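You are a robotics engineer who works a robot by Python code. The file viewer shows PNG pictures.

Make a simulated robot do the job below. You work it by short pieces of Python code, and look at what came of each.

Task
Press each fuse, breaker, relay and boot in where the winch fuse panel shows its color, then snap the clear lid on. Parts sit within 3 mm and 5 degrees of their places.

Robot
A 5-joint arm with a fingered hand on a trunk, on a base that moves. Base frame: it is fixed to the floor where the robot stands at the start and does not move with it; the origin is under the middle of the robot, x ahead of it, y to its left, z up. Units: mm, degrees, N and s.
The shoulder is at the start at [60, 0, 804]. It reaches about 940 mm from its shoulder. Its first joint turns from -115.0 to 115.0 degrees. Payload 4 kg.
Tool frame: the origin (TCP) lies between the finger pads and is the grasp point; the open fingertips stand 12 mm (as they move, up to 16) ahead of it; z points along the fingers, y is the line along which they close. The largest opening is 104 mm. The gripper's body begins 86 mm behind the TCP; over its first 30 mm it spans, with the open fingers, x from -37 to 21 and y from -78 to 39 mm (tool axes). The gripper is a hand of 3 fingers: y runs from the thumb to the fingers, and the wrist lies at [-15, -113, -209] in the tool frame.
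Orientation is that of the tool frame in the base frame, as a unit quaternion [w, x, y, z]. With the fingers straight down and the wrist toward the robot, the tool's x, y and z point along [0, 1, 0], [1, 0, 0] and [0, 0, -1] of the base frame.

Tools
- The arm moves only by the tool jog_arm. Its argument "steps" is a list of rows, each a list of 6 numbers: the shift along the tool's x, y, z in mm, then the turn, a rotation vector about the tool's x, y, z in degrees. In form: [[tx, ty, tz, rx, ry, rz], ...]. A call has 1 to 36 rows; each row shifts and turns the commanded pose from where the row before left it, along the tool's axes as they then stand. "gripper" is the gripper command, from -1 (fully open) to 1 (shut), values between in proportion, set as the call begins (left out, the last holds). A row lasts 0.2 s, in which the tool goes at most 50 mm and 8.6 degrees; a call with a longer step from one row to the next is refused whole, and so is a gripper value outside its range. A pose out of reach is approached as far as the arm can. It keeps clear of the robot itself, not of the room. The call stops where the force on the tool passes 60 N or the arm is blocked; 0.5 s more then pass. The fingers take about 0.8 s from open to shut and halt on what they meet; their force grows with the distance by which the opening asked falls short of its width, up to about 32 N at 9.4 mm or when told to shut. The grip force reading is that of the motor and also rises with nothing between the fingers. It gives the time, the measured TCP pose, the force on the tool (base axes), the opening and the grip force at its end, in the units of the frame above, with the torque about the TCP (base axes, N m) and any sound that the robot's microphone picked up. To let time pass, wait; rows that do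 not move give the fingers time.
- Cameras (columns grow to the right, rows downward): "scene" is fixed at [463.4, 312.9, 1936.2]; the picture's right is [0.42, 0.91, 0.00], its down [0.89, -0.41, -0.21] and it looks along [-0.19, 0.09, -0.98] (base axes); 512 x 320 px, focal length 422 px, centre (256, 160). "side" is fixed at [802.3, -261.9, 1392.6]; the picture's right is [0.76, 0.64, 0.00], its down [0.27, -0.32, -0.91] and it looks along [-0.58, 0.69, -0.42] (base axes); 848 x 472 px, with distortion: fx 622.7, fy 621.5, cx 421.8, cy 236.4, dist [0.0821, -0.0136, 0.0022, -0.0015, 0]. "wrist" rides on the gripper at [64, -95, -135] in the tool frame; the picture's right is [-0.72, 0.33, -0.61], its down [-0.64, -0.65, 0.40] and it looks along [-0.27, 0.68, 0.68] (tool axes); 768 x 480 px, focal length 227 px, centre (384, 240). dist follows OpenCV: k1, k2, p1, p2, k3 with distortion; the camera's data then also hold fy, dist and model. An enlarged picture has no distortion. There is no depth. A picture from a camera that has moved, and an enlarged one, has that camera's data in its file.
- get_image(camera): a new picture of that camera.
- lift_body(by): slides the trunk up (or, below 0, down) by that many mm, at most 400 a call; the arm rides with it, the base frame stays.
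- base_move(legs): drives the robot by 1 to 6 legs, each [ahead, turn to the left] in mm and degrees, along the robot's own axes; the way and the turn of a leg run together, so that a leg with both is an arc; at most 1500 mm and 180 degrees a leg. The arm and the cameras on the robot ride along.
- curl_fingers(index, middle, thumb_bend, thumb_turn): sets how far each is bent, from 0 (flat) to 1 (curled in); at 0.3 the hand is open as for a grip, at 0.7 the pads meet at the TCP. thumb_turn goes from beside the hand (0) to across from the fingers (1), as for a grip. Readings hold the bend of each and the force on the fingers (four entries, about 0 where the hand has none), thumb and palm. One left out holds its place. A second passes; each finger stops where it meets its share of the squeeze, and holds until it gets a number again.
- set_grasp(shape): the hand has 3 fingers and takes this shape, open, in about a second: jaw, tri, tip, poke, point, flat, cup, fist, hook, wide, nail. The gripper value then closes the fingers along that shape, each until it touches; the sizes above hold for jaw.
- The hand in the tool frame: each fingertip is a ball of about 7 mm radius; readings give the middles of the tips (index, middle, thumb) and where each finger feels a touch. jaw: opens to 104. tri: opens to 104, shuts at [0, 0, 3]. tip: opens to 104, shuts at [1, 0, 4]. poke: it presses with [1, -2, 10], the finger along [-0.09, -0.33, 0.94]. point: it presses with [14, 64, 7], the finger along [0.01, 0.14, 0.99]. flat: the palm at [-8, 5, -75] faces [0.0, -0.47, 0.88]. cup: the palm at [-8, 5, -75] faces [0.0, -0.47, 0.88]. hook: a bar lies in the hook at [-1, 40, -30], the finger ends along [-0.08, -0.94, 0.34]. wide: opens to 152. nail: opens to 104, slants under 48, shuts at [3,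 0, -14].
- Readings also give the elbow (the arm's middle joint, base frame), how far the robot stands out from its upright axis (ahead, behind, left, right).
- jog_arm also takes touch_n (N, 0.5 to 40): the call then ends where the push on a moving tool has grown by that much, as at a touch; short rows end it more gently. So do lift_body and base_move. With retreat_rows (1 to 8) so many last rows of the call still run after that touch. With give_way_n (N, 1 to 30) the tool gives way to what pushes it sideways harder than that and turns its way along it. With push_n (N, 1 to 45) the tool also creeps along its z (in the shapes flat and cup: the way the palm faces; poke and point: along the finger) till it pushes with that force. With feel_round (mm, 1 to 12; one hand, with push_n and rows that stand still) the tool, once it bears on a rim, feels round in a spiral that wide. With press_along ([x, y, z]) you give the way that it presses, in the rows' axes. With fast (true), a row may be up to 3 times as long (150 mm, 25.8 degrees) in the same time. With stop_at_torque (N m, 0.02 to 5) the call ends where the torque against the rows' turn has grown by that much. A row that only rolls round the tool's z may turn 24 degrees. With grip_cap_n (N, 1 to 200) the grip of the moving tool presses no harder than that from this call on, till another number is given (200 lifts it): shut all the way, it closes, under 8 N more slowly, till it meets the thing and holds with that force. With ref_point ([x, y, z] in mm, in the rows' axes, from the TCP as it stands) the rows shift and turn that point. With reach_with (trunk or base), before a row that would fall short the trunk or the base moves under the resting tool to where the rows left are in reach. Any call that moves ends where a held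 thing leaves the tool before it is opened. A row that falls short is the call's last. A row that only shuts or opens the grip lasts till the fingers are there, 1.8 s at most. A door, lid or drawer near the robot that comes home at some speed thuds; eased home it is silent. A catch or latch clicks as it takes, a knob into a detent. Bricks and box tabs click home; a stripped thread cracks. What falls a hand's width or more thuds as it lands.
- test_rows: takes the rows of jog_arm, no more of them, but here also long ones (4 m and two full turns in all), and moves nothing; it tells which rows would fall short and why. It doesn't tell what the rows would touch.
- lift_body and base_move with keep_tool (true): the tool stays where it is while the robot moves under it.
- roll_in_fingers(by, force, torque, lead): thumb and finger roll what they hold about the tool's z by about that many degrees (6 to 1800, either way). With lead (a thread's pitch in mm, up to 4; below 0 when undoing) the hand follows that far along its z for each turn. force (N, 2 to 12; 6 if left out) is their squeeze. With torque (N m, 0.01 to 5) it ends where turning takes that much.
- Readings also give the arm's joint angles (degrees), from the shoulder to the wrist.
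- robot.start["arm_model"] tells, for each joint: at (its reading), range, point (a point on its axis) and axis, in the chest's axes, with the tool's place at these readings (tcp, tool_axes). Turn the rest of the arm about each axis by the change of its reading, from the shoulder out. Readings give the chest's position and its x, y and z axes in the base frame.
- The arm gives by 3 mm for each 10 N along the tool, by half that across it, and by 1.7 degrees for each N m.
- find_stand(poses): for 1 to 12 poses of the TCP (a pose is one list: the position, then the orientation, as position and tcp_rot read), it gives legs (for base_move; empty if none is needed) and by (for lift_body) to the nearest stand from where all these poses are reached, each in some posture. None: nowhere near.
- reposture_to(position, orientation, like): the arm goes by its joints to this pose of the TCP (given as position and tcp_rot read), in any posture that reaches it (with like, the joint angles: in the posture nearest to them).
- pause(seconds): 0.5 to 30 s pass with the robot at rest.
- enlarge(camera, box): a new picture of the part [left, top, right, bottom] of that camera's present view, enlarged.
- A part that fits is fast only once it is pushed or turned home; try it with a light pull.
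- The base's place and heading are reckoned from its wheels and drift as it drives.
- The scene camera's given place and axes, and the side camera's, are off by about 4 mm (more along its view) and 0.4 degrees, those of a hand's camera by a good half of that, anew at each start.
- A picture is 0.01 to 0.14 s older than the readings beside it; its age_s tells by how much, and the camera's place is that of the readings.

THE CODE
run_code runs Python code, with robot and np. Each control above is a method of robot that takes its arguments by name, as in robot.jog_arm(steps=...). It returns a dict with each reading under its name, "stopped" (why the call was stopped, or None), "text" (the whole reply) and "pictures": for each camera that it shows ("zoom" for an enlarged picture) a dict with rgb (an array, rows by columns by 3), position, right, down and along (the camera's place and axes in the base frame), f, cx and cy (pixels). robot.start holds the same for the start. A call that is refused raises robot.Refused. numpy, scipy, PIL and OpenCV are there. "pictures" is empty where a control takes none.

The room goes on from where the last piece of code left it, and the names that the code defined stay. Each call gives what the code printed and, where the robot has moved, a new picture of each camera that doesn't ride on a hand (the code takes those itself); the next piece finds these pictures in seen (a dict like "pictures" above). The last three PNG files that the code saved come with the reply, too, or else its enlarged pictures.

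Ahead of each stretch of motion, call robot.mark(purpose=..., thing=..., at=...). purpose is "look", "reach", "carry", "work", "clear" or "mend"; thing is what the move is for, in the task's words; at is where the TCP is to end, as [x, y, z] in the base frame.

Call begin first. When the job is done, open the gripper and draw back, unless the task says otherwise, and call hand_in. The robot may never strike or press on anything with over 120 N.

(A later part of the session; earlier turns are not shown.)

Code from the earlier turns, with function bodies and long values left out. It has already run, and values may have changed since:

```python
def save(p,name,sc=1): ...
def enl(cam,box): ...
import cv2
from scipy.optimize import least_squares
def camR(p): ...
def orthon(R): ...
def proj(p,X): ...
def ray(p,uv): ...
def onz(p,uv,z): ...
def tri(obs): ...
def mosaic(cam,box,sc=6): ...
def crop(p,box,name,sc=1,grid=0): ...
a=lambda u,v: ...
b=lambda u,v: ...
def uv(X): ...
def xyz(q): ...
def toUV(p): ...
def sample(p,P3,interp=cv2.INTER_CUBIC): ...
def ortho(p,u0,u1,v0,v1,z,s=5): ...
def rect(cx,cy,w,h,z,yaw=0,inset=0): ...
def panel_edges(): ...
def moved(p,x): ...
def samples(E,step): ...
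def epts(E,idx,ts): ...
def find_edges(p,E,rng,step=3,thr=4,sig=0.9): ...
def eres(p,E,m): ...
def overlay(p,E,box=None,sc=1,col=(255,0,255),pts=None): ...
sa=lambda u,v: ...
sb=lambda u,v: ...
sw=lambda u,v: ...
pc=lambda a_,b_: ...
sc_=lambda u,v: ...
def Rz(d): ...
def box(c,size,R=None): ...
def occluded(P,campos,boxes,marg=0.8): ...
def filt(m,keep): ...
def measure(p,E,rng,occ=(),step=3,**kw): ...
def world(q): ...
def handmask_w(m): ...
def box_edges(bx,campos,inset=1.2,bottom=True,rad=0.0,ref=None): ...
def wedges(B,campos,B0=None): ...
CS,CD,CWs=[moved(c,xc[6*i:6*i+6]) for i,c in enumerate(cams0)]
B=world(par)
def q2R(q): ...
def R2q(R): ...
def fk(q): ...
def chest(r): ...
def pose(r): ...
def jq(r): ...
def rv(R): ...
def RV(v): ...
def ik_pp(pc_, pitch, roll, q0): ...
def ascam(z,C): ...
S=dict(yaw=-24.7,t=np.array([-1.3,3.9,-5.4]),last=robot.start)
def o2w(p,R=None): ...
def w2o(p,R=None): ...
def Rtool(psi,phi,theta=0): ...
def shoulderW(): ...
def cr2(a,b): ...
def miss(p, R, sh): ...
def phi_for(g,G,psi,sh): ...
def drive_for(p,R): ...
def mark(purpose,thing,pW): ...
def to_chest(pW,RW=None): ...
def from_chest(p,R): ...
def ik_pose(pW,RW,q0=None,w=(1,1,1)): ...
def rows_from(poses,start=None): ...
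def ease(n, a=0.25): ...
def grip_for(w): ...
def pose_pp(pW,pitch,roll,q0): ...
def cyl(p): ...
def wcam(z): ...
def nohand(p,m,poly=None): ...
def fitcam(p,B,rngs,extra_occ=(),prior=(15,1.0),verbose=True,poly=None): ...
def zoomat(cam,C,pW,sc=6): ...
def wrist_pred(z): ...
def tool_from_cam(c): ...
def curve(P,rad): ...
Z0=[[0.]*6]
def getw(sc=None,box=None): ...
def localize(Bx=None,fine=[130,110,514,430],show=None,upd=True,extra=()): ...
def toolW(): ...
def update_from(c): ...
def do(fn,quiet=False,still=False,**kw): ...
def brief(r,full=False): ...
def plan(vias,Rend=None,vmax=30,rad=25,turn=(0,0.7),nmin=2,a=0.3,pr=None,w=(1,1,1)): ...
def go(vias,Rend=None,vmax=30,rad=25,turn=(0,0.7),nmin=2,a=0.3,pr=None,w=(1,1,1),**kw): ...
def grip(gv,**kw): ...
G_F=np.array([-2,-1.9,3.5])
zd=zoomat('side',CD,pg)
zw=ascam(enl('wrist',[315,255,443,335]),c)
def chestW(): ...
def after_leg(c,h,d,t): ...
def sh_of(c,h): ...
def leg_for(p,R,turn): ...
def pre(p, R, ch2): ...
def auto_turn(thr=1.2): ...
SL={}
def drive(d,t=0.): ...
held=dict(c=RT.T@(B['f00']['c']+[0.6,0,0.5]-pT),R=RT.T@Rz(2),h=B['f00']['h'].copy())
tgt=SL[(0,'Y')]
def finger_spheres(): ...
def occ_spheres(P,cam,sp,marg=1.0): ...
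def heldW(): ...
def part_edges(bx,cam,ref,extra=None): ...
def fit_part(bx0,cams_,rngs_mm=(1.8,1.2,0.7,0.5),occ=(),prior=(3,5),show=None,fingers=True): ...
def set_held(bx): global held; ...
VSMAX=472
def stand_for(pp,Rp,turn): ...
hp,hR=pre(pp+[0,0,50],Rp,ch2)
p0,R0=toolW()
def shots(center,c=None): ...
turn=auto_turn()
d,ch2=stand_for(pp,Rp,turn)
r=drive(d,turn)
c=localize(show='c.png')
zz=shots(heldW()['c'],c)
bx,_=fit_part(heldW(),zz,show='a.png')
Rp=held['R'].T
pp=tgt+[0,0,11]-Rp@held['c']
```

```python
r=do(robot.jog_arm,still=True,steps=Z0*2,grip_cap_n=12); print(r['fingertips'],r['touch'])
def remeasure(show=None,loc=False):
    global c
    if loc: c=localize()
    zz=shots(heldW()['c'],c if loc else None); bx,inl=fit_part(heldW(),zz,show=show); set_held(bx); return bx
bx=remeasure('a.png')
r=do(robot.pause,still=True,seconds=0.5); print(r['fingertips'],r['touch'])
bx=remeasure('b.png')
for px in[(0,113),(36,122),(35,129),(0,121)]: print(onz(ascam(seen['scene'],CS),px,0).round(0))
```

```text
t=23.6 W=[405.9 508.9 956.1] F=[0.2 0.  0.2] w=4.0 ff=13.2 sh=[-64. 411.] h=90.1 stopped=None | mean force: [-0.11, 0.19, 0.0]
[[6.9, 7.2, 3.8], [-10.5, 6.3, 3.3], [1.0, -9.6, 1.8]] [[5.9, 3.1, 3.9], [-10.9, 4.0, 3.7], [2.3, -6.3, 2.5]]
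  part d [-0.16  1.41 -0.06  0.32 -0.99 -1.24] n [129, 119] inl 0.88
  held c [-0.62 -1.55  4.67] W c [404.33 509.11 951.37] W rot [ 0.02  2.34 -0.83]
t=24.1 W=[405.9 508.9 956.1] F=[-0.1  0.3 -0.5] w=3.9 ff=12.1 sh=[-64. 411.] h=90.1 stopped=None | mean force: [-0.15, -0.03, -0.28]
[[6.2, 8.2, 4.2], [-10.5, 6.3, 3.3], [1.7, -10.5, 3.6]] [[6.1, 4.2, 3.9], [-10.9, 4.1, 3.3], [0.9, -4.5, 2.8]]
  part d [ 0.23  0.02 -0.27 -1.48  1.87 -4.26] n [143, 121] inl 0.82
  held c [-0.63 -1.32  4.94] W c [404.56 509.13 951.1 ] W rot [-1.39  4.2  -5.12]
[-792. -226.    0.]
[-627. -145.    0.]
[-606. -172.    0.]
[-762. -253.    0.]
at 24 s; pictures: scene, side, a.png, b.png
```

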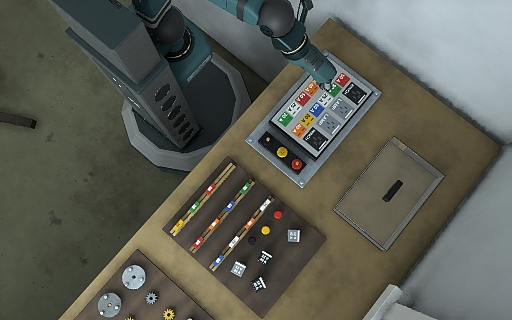

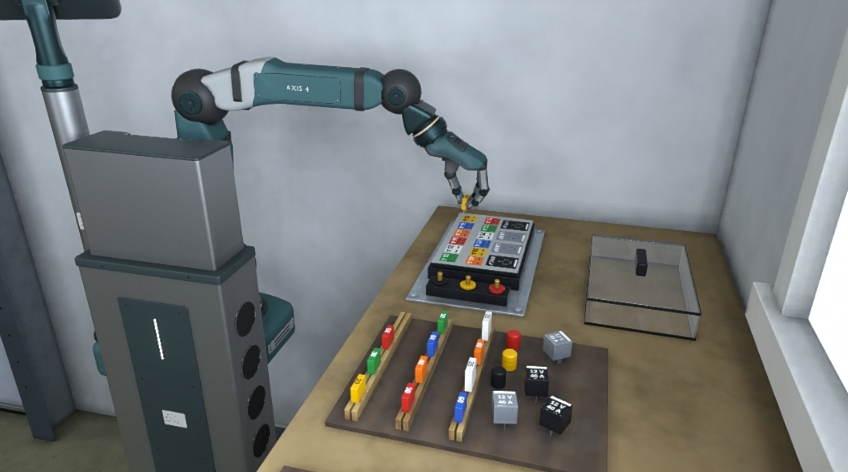

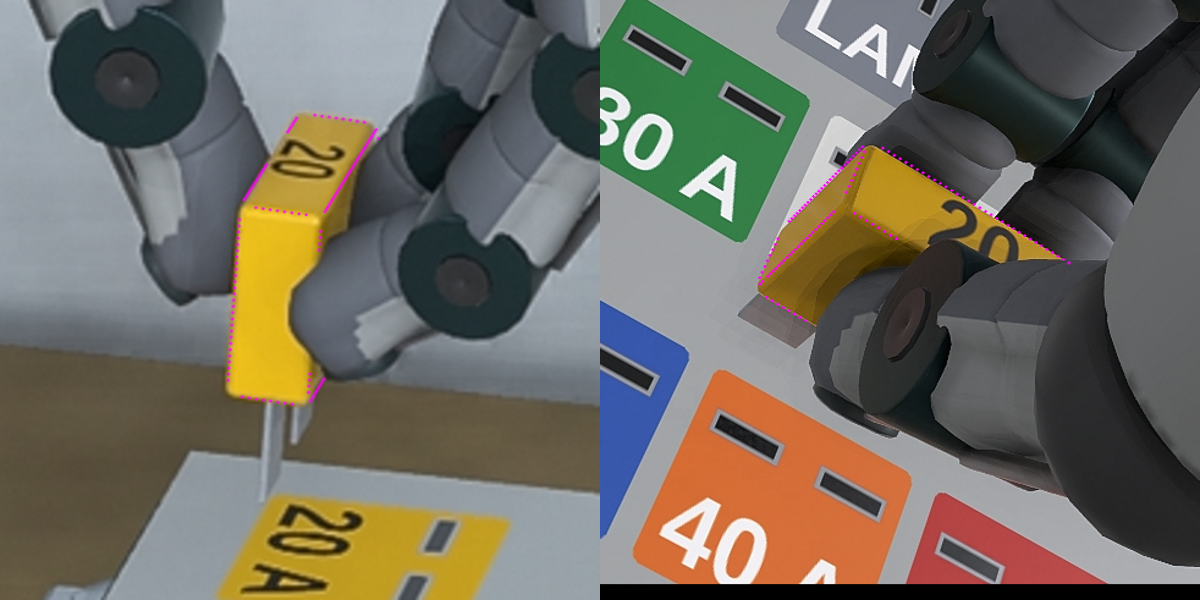

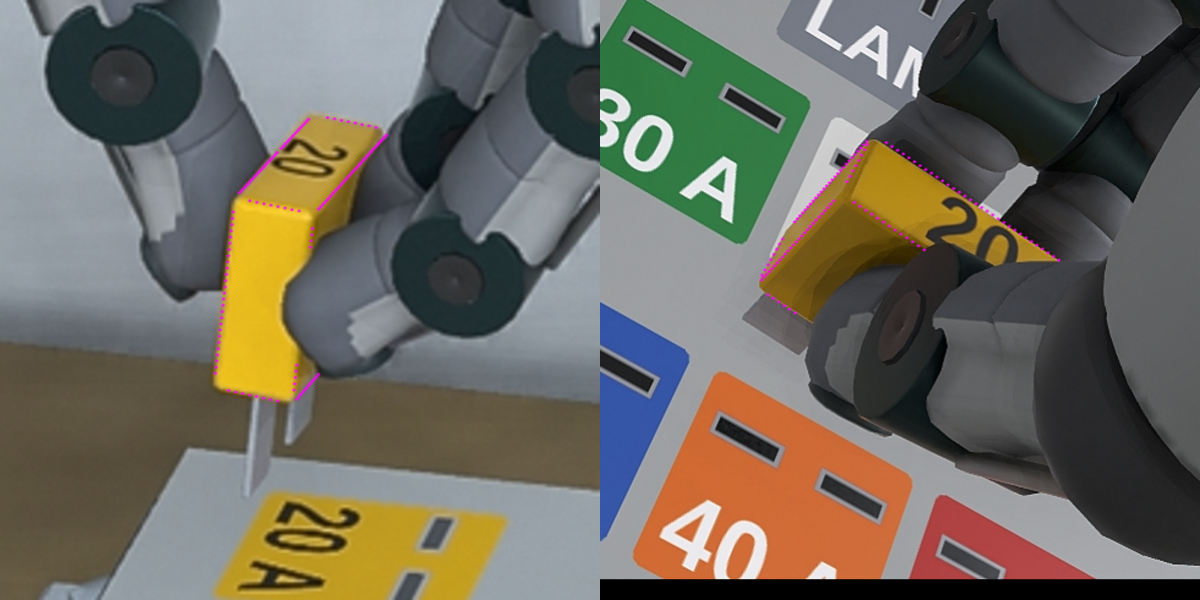

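```python
r=do(robot.jog_arm,still=True,steps=Z0*2,grip_cap_n=4); print(r['fingertips'],r.get('touch'),r['finger forces'])
bx=remeasure('a.png')
r=do(robot.pause,still=True,seconds=0.5); print(r['fingertips'],r.get('touch'),r['finger forces'])
bx=remeasure('b.png')
```

```text
t=24.9 W=[405.9 508.9 956.1] F=[ 0.2 -0.2 -0.5] w=4.7 ff=5.1 sh=[-64. 411.] h=90.1 stopped=None | mean force: [0.15, -0.18, -0.08]
[[6.2, 8.2, 4.2], [-11.5, 7.9, 2.7], [0.0, -10.6, 3.5]] [[6.2, 1.8, 4.2], [-11.2, 4.2, 3.4], [1.3, -6.2, 2.5]] [4.1, 0.7, 0.0, 0.0, 4.7, 0.1]
  part d [-0.21 -0.22 -0.16  0.37 -1.46  1.68] n [145, 123] inl 0.82
  held c [-0.89 -1.52  5.06] W c [404.36 508.91 950.94] W rot [-1.01  2.74 -3.45]
t=25.4 W=[405.9 508.9 956.1] F=[-1.  -0.3  0.1] w=4.3 ff=4.1 sh=[-64. 411.] h=90.1 stopped=None | mean force: [0.29, 0.03, 0.32]
[[6.2, 8.2, 4.2], [-11.6, 8.0, 3.5], [0.5, -12.1, 3.5]] [[6.3, 3.1, 4.3], [-11.6, 4.4, 3.8], [1.6, -6.5, 2.5]] [2.8, 0.8, 0.1, 0.1, 3.6, 0.1]
  part d [ 0.01  0.21 -0.26  1.41 -0.31  1.25] n [146, 125] inl 0.86
  held c [-0.73 -1.52  5.35] W c [404.37 509.12 950.68] W rot [ 0.38  2.47 -2.17]
at 25 s; pictures: scene, side, a.png, b.png
```

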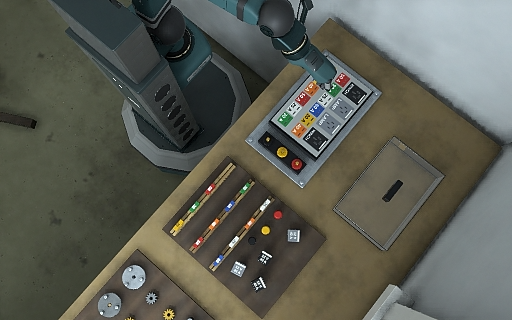

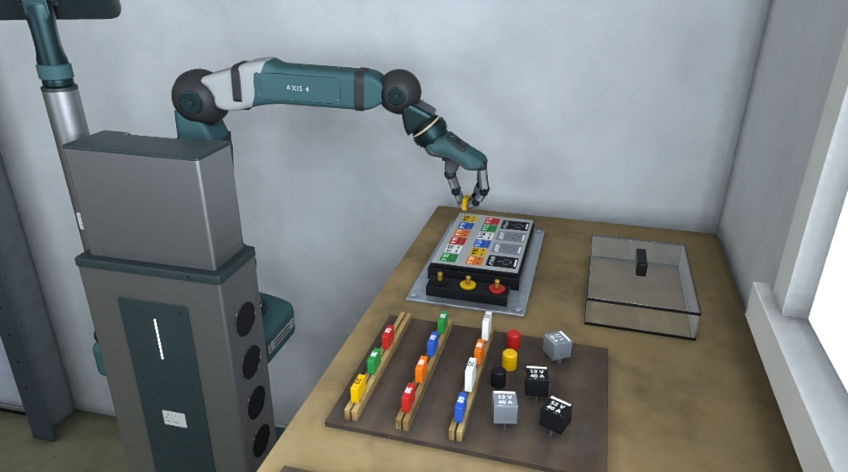

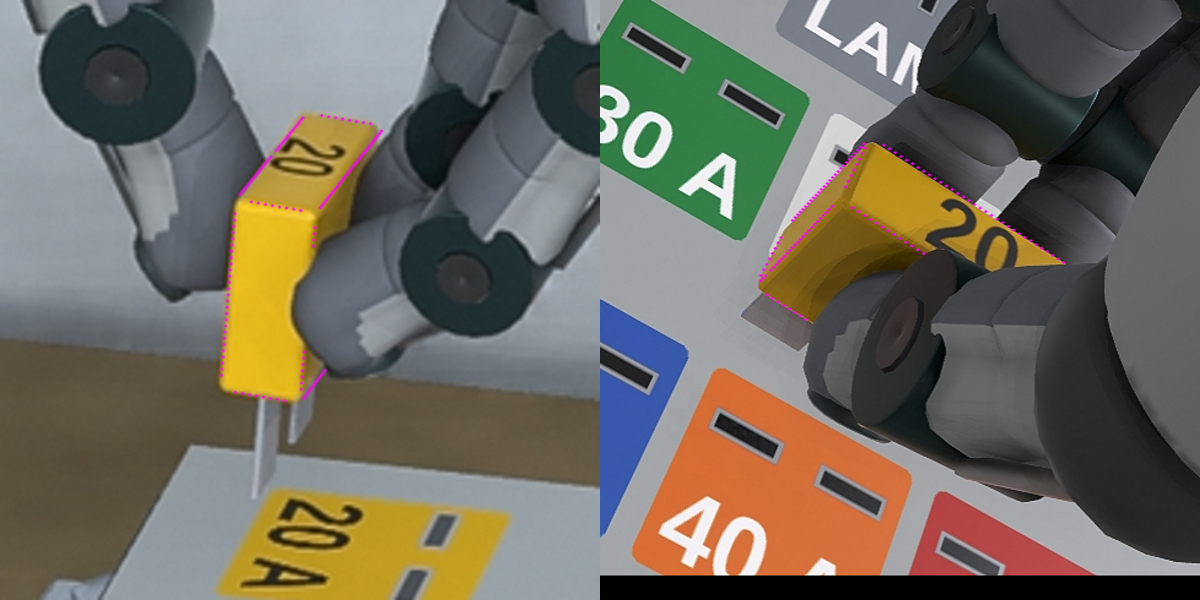

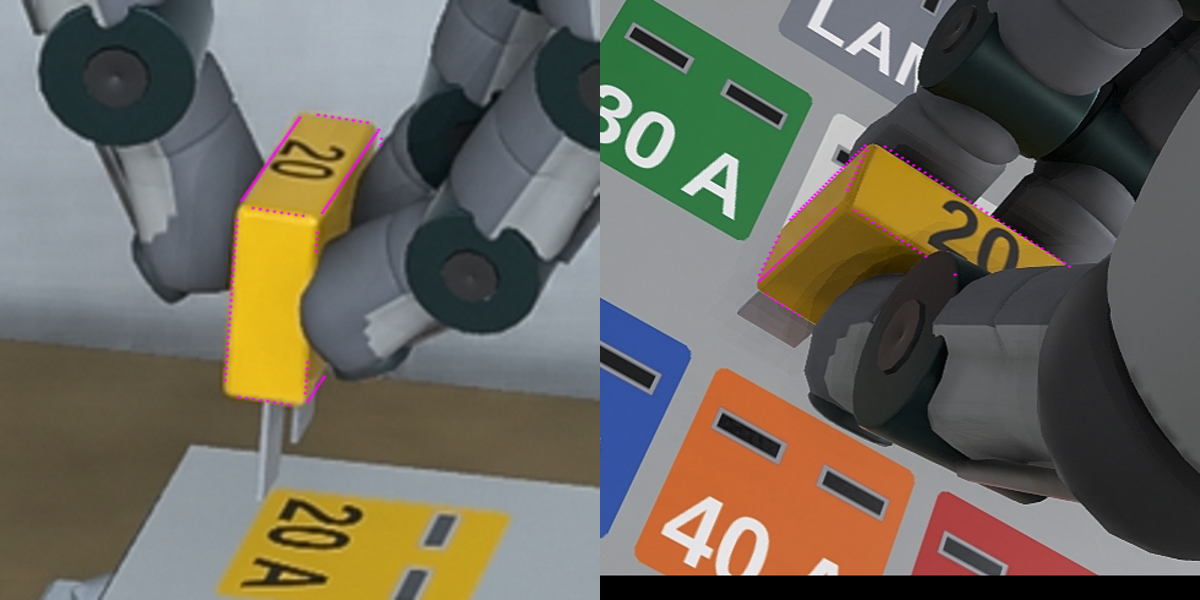

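```python
pT,RT=toolW(); held['R']=RT.T@RV([0,2.8,-2.4]); held['c']=np.array([-0.75,-1.5,5.35])
Rp=held['R'].T; pp=tgt+[0,0,11]-Rp@held['c']; d,ch2=stand_for(pp,Rp,0); print(d)
mark('carry','20 A fuse',pp)
do(robot.jog_arm,still=True,quiet=True,steps=Z0,grip_cap_n=7) if False else None
drive(d); c=localize()
def aim(tgt,Rt,blade,gap,w=(1,1,1)):
    # tool pose that puts the middle of the blade tips 'gap' over tgt, as upright as the arm allows
    tip=held['c']+held['R']@np.array([0,0,-held['h'][2]-blade]); Rp=Rt@held['R'].T; T_=tgt+[0,0,gap]
    p0,R0=toolW(); q0,_=ik_pose(p0,R0,jq(S['last'])); dR=pose_pp(p0,q0[1:4].sum(),q0[4],q0)[0].T@R0
    def f(q):
        p,R=from_chest(*fk(q)); R=R@dR; return np.r_[(p+R@tip-T_)*5,rv(R@Rp.T)*w]
    s=least_squares(f,q0); p,R=from_chest(*fk(s.x)); R=R@dR; print('  aim rot left',rv(R@Rp.T).round(2)); return T_-R@tip,R
p,R=aim(tgt,np.eye(3),13,3.5,w=(1,3,3))
go([p+[0,0,18],p],R,vmax=20,rad=15,grip_cap_n=6)
bx=remeasure('a.png',loc=True)
zd=zoomat('side',CD,tgt+[0,0,15]); save(zd,'b.png',1.5)
```

```text
43.11609057458543
t=26.6 W=[407.5 550.4 954.2] F=[-0.5  0.2  0.1] w=4.4 ff=4.2 sh=[-63. 453.] h=90.1 stopped=None
   leg asked/odom [43.1  0.  42.5 -0. ]
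  loc inl 0.96 0.98  shift [-1.65  0.94  1.96] rot [0.08 0.03 0.15]
  aim rot left [0.16 0.   0.01]
t=27.5 W=[408.  569.3 924.6] F=[-0.9  0.9  0. ] w=2.9 ff=5.9 sh=[-64. 453.] h=90.2 stopped=None
  loc inl 0.97 0.95  shift [0.13 0.34 0.39] rot [ 0.1   0.06 -0.11]
  part d [ 0.11 -0.23 -0.34 -1.15  0.88  0.2 ] n [152, 122] inl 0.82
  held c [-1.03 -1.4   5.65] W c [407.73 569.45 918.58] W rot [-0.89  0.94  0.1 ]
at 28 s; pictures: scene, side, a.png, b.png
```

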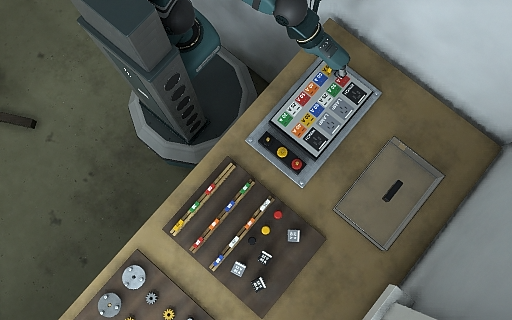

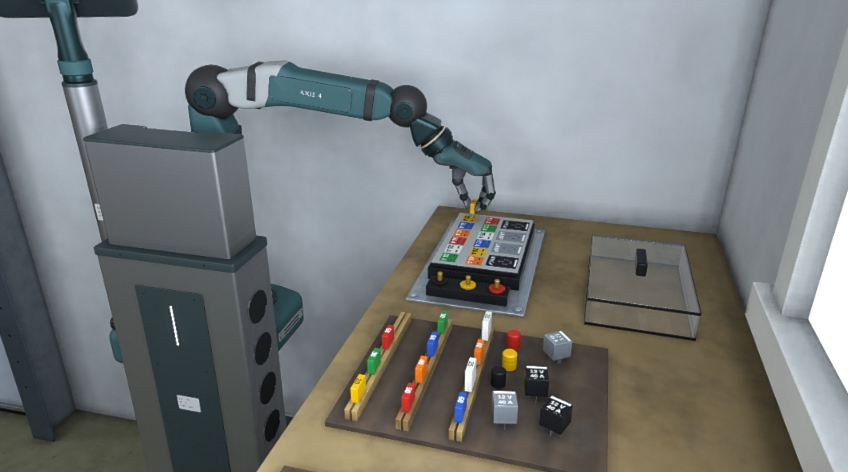

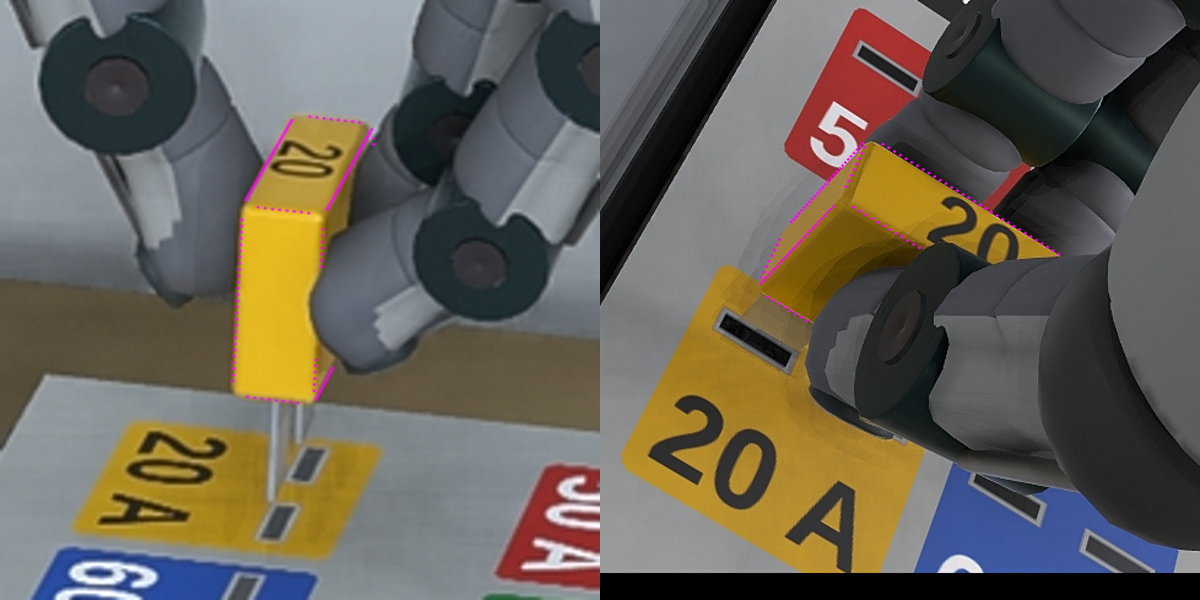

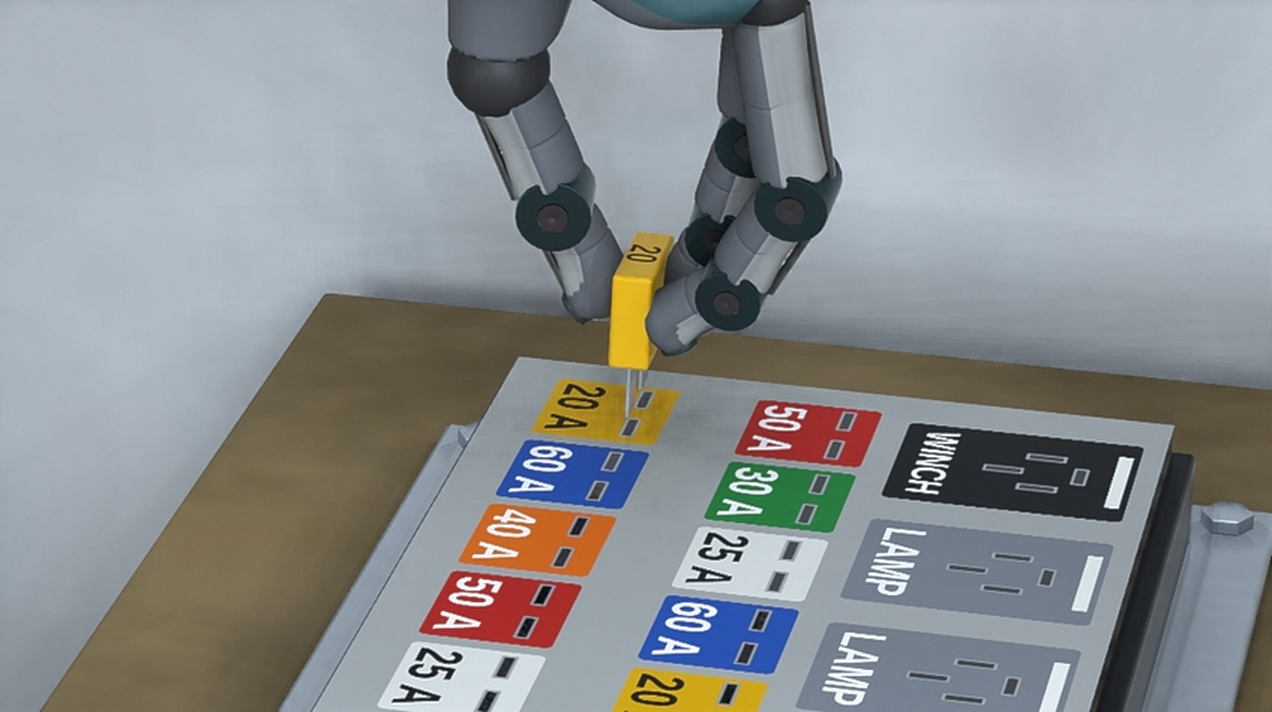

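```python
def down_rows(dist,step,lat=(0,0)):
    p,R=toolW(); n=int(np.ceil(dist/step)); d=np.array([0,0,-dist/n]); rows=[]
    for i in range(n): rows.append([float(v) for v in R.T@(d+(np.r_[lat,0] if i==0 else 0))]+[0.,0.,0.])
    return rows
mark('work','20 A fuse',toolW()[0]-[0,0,16.6])
r=do(robot.jog_arm,steps=down_rows(16.6,3),touch_n=4); print(r['text'])
bx=remeasure('a.png',loc=True)
```

```text
t=29.1 W=[409.5 570.5 914.7] F=[-1.9 -0.7 -1.8] w=2.8 ff=5.9 sh=[-63. 453.] h=90.2 stopped=stopped in row 6: the force on the tool changed by as much as was asked; the commanded pose now lies on the row's line, as far along as the tool got | stopped in row 6: the force on the tool changed by as much as was asked; the commanded pose now lies on the row's line, as far along as the tool got
t: 29.1
position: [139.6, 680.5, 919.8]
tcp_rot: [-0.06, 0.546, 0.833, 0.066]
wrist_force: [-1.4, -1.4, -1.8]
torque: [-0.06, -0.01, 0.02]
gripper_width: 2.8
finger_force: 5.9
shape: jaw
bend: [0.68, 0.7, 0.68, 1.0]
finger forces: [4.3, 0.8, 0.1, 0.0, 5.3, 0.0]
fingertips: [[5.3, 8.5, 5.0], [-11.1, 8.3, 4.0], [0.7, -10.4, 3.5]]
touch: [[4.4, 3.3, 4.2], [-11.6, 4.3, 4.0], [1.4, -6.4, 3.0]]
joint angles: [79.0, -6.1, 0.0, 106.5, 0.0, 39.0, 15.4]
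elbow: [-242.0, 378.9, 1145.8]
joints allow a turn about the tool's z of: [0.0, 0.0]
trunk travel left (down, up): [-317.0, 673.0]
robot x, y, heading: [-214.9, 326.1, 114.6]
stands out: [286.0, 286.0, 326.0, 521.0]
chest position: [-217.6, 324.0, 803.7]
chest axes: [[-0.4158, 0.9095, -0.0001], [-0.9095, -0.4158, 0.0001], [0.0001, 0.0001, 1.0]]
stopped in row 6: the force on the tool changed by as much as was asked; the commanded pose now lies on the row's line, as far along as the tool got
  loc inl 0.97 0.94  shift [-0.33 -0.81 -0.16] rot [ 0.05  0.06 -0.  ]
  part d [-0.14  0.14 -0.19 -0.49 -0.1  -0.98] n [146, 121] inl 0.84
  held c [-0.93 -1.55  5.86] W c [407.85 569.83 908.53] W rot [-1.36  0.89 -0.89]
at 29 s; pictures: scene, side, a.png
```

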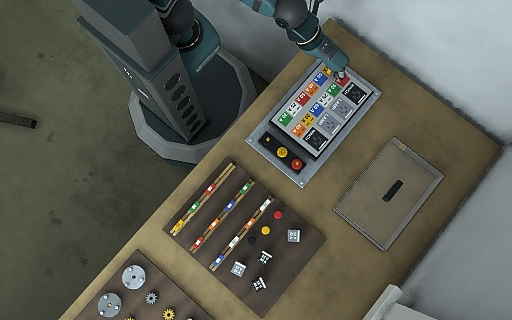

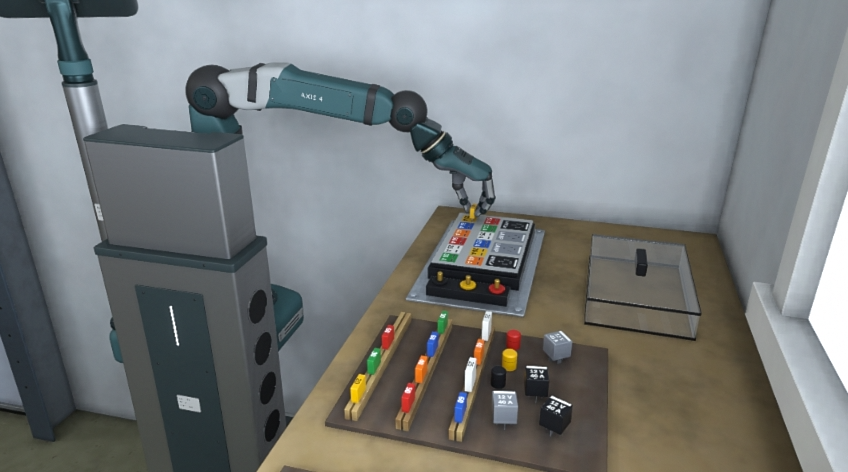

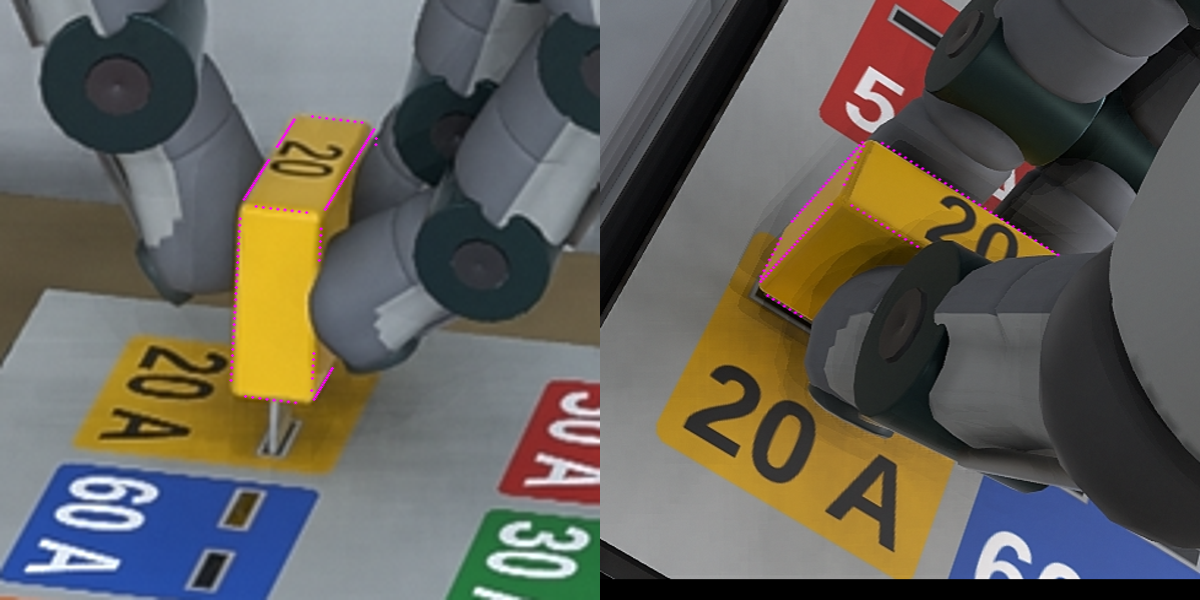

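```python
r=do(robot.jog_arm,steps=Z0+down_rows(12,2),touch_n=22,grip_cap_n=200); print(r['fingertips'],r['finger forces'])
held['c']=held['c']+[0,0,-1]
bx=remeasure('a.png',loc=True)
```

```text
t=30.9 W=[409.  569.4 911.2] F=[-0.1  1.3 13.4] w=1.4 ff=32.3 sh=[-64. 452.] h=90.2 stopped=None
[[5.8, 8.5, 3.8], [-12.4, 7.4, 2.9], [-0.9, -9.1, 1.6]] [22.3, 10.3, 0.0, 0.0, 32.4, 0.0]
  loc inl 0.95 0.94  shift [-0.25  0.3  -0.93] rot [0.03 0.14 0.05]
  part d [ 0.77 -0.07  0.44  0.32  1.04  0.02] n [130, 123] inl 0.89
  held c [-0.92 -0.75  4.46] W c [408.25 569.63 905.71] W rot [-0.88  1.32 -0.87]
at 31 s; pictures: scene, side, a.png
```

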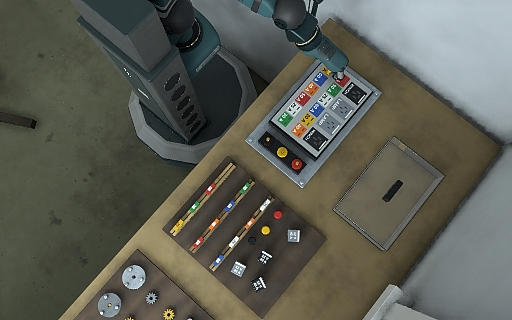

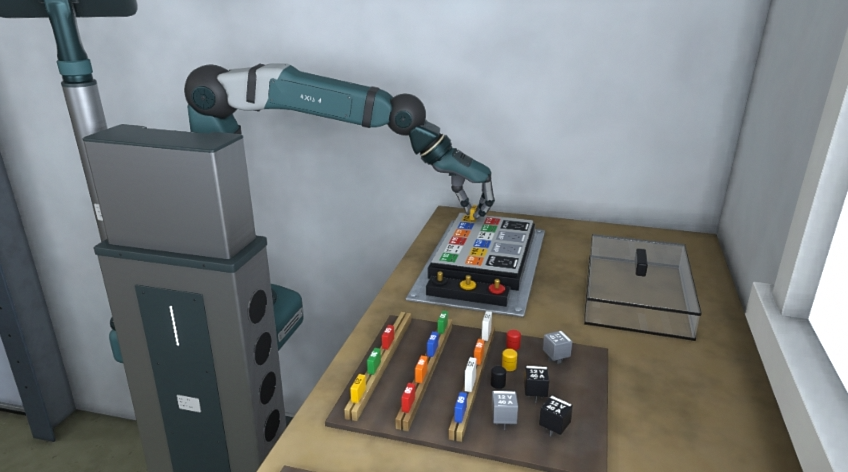

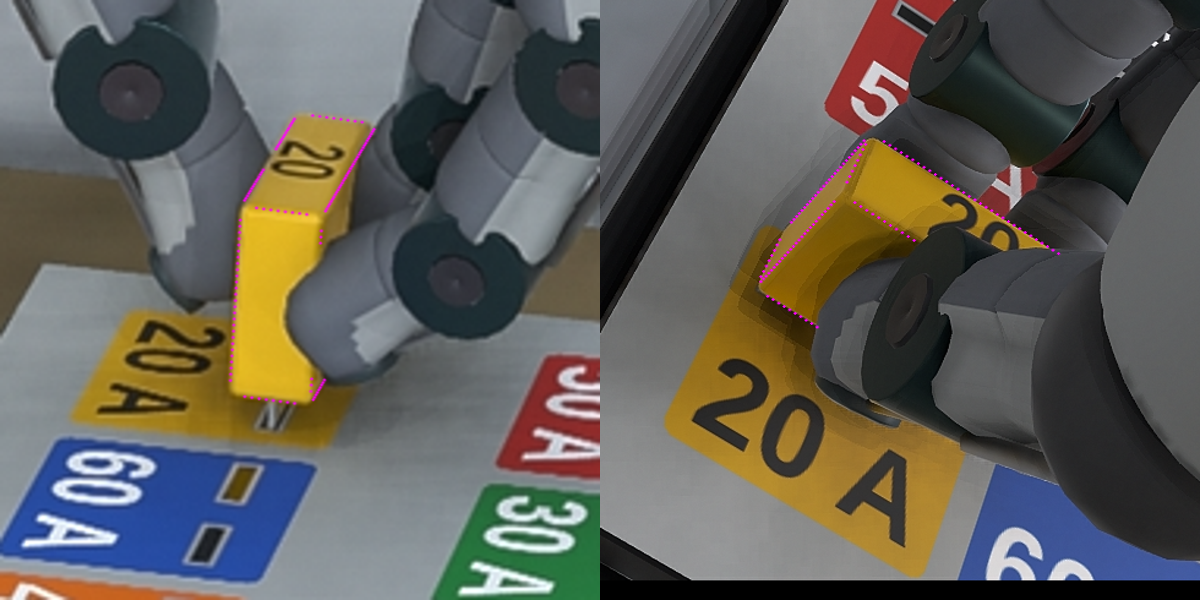

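```python
r=do(robot.jog_arm,steps=down_rows(10,2),touch_n=15); print(r['fingertips'],r['finger forces'])
bx=remeasure('a.png',loc=True)
```

```text
t=32.1 W=[407.8 571.  905.5] F=[-0.6 -1.4 24.5] w=2.0 ff=31.9 sh=[-65. 452.] h=90.2 stopped=None | heard: snap
[[5.8, 8.5, 3.8], [-10.3, 7.3, 2.6], [0.6, -8.7, 2.2]] [23.3, 11.4, 0.0, 0.0, 35.5, 0.0]
  loc inl 0.96 0.93  shift [ 0.74 -1.32  0.17] rot [-0.01  0.07 -0.08]
  part d [ 0.09 -0.    0.52  0.26  0.43 -0.14] n [139, 120] inl 0.87
  held c [-0.82 -0.63  3.96] W c [408.12 569.54 901.59] W rot [-0.53  1.48 -1.03]
at 32 s; pictures: scene, side, a.png
```

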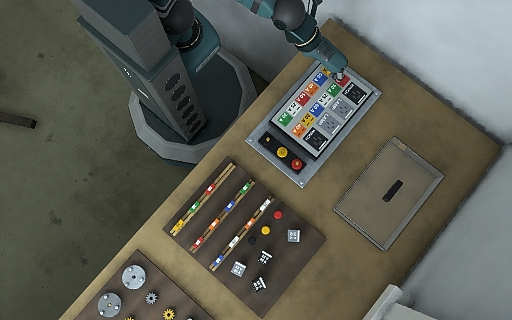

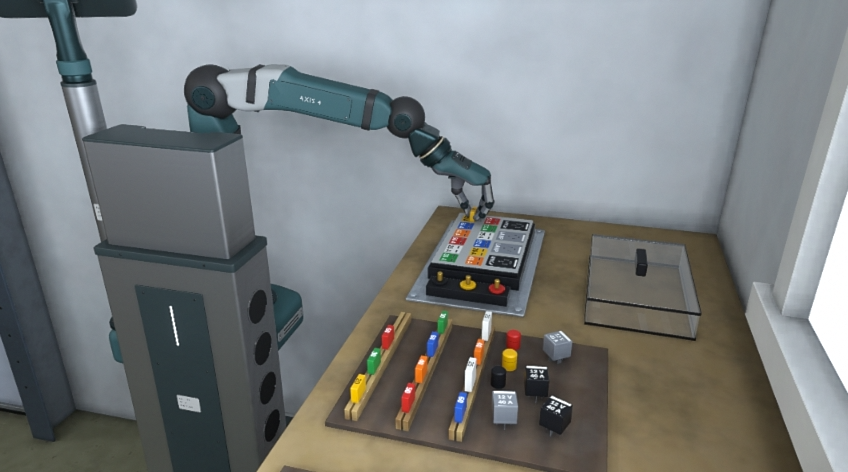

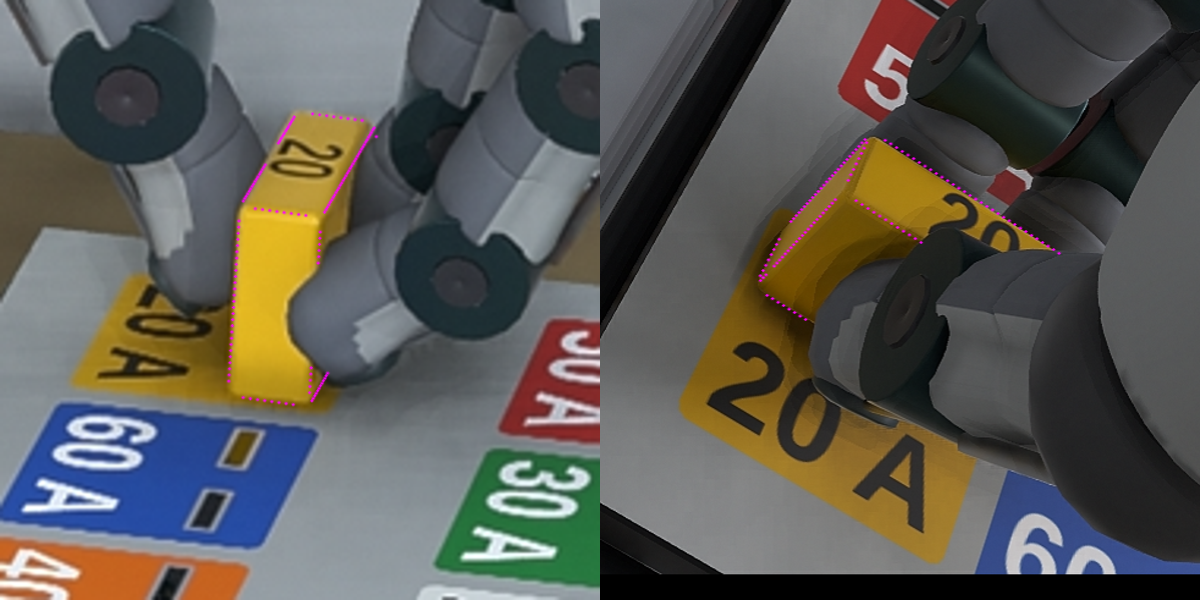

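```python
r=do(robot.jog_arm,steps=down_rows(-14.5,-5))
bx=remeasure(None,loc=True)
```

```text
t=33.2 W=[408.2 568.6 907. ] F=[-1.2  1.5  0.5] w=2.4 ff=32.4 sh=[-63. 452.] h=90.2 stopped=None
  loc inl 0.96 0.94  shift [ 0.44  0.66 -0.34] rot [ 0.    0.08 -0.04]
  part d [-0.24  0.42 -0.88  0.3  -1.39  0.38] n [154, 118] inl 0.89
  held c [-0.56 -0.92  4.89] W c [407.98 569.52 901.68] W rot [-0.46  0.9  -0.69]
at 33 s; pictures: scene, side, 194_zoom.png, 195_zoom.png, 196_zoom.png
```

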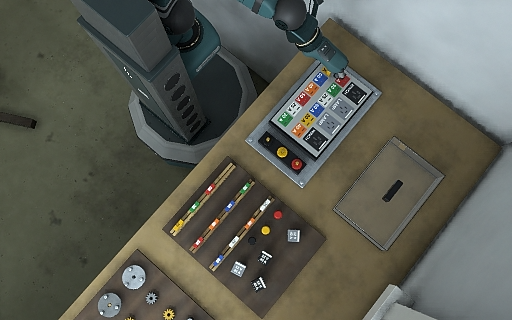

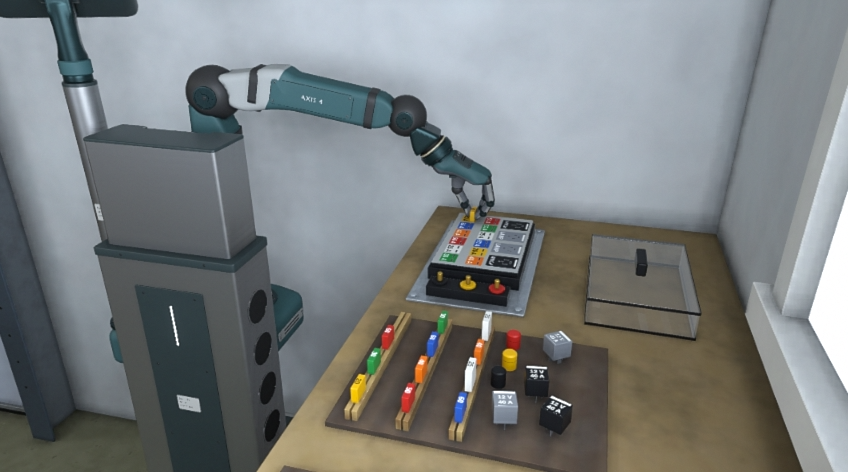

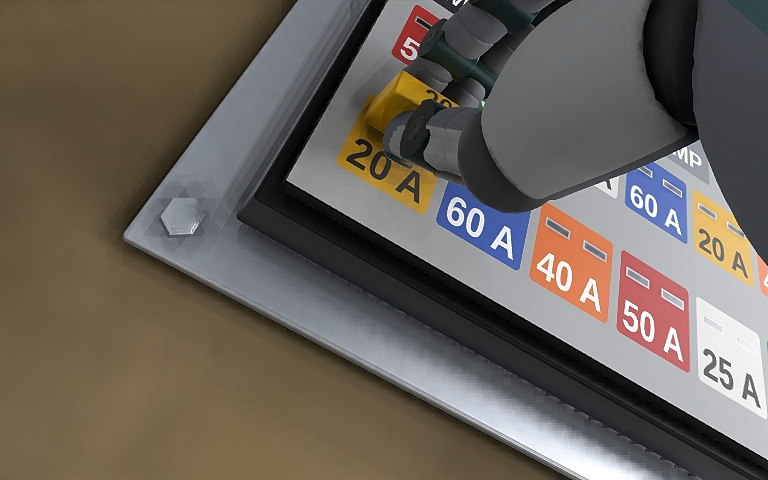

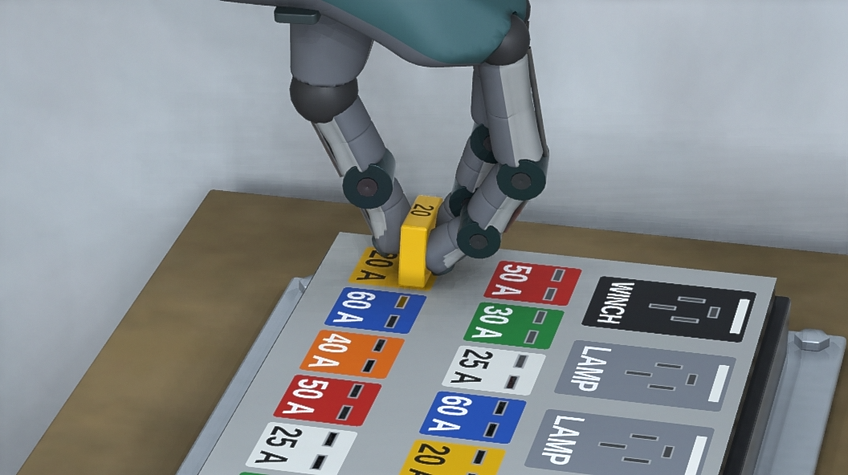

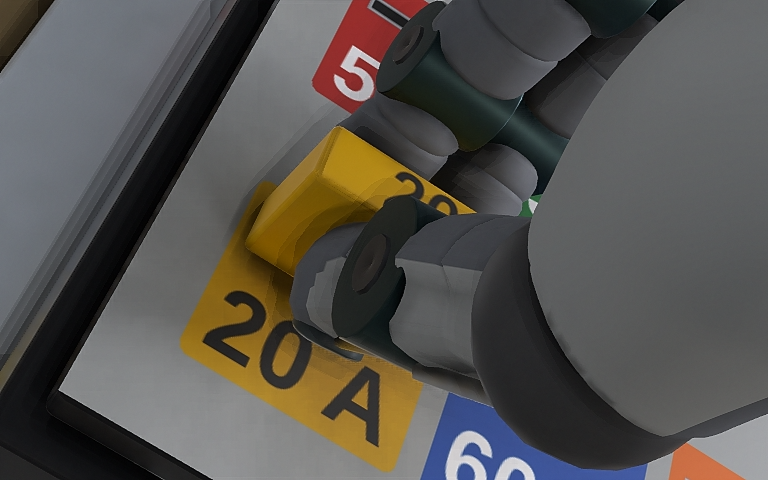

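```python
r=do(robot.jog_arm,steps=down_rows(-3,-3))
def seat_box(key,tgt,h=22.07): B[key]=box(tgt+[0,0,h/2],[9.19,28.6,h])
def plan_pick(key,tgt,G,depth,vs_place=440,psi=0):
    # tilt such that the base can stop short of the wall at the place
    bx=B[key]; g=bx['c']+[0,0,bx['h'][2]-depth]; gp=tgt+[0,0,2*bx['h'][2]-depth]; sh,_=shoulderW()
    phi=max(0.,phi_for(gp,G,0,np.array([sh[0],vs_place,0]))); R=Rtool(psi,phi); return g,phi,g-R@G,R
def leave_and_fetch(thing_old,thing,key,tgt,G=None,depth=9,opening=20,zc=950,psi=0):
    G=G_F if G is None else G
    g,phi,pg,Rg=plan_pick(key,tgt,G,depth,psi=psi); turn=auto_turn(); d,ch2=leg_for(pg,Rg,turn)
    hp,hR=pre(np.r_[pg[:2],zc],Rg,ch2); p0,R0=toolW()
    mark('clear',thing_old,hp)
    rows=Z0+plan([np.r_[p0[:2],zc-8],hp],hR,vmax=22,rad=18,turn=(0.35,1))
    r=do(robot.jog_arm,steps=rows,gripper=grip_for(opening),grip_cap_n=200); S['tool']=S['goal']
    mark('reach',thing,pg); drive(d,turn); return g
r0=S['last']; c=localize(); bx=remeasure()
assert bx['c'][2]<902.8
seat_box('s0Y',tgt)
tgt=SL[(1,'R')]; key='f13'
g=leave_and_fetch('20 A fuse','50 A fuse',key,tgt)
c=localize(show='a.png')
bx,_=fit_part(B['s0Y'],[zoomat('side',CD,B['s0Y']['c']),zoomat('scene',CS,B['s0Y']['c'])],fingers=False,show='b.png'); print(bx['c'])
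```

```text
t=33.8 W=[410.3 568.  905.5] F=[ 0.4  0.1 -7. ] w=2.2 ff=32.2 sh=[-63. 452.] h=90.1 stopped=None
  loc inl 0.96 0.94  shift [-1.63  1.39  1.62] rot [ 0.06  0.13 -0.  ]
  part d [-0.08 -0.22 -0.45 -0.08 -0.56  0.21] n [150, 117] inl 0.88
  held c [-0.86 -1.01  5.29] W c [407.92 569.49 901.75] W rot [-0.55  0.49 -0.46]
t=37.0 W=[438.9 583.  954. ] F=[-0.7 -0.7 -0.4] w=21.5 ff=0.0 sh=[-64. 454.] h=90.1 stopped=None
t=40.1 W=[444.8  20.1 954.3] F=[ 0.3 -0.3  0.4] w=21.5 ff=0.1 sh=[ -58. -112.] h=90.6 stopped=None
   leg asked/odom [-5.681e+02  0.000e+00 -5.657e+02  5.000e-01]
  loc inl 0.88 0.77  shift [-2.31 -3.61 -0.9 ] rot [-0.05  0.05  0.1 ]
  part d [ 0.06 -0.05 -0.12 -0.67  1.09  0.31] n [208, 210] inl 0.84
[407.55725977 569.34959521 901.91294359]
at 40 s; pictures: scene, side, a.png, b.png
```

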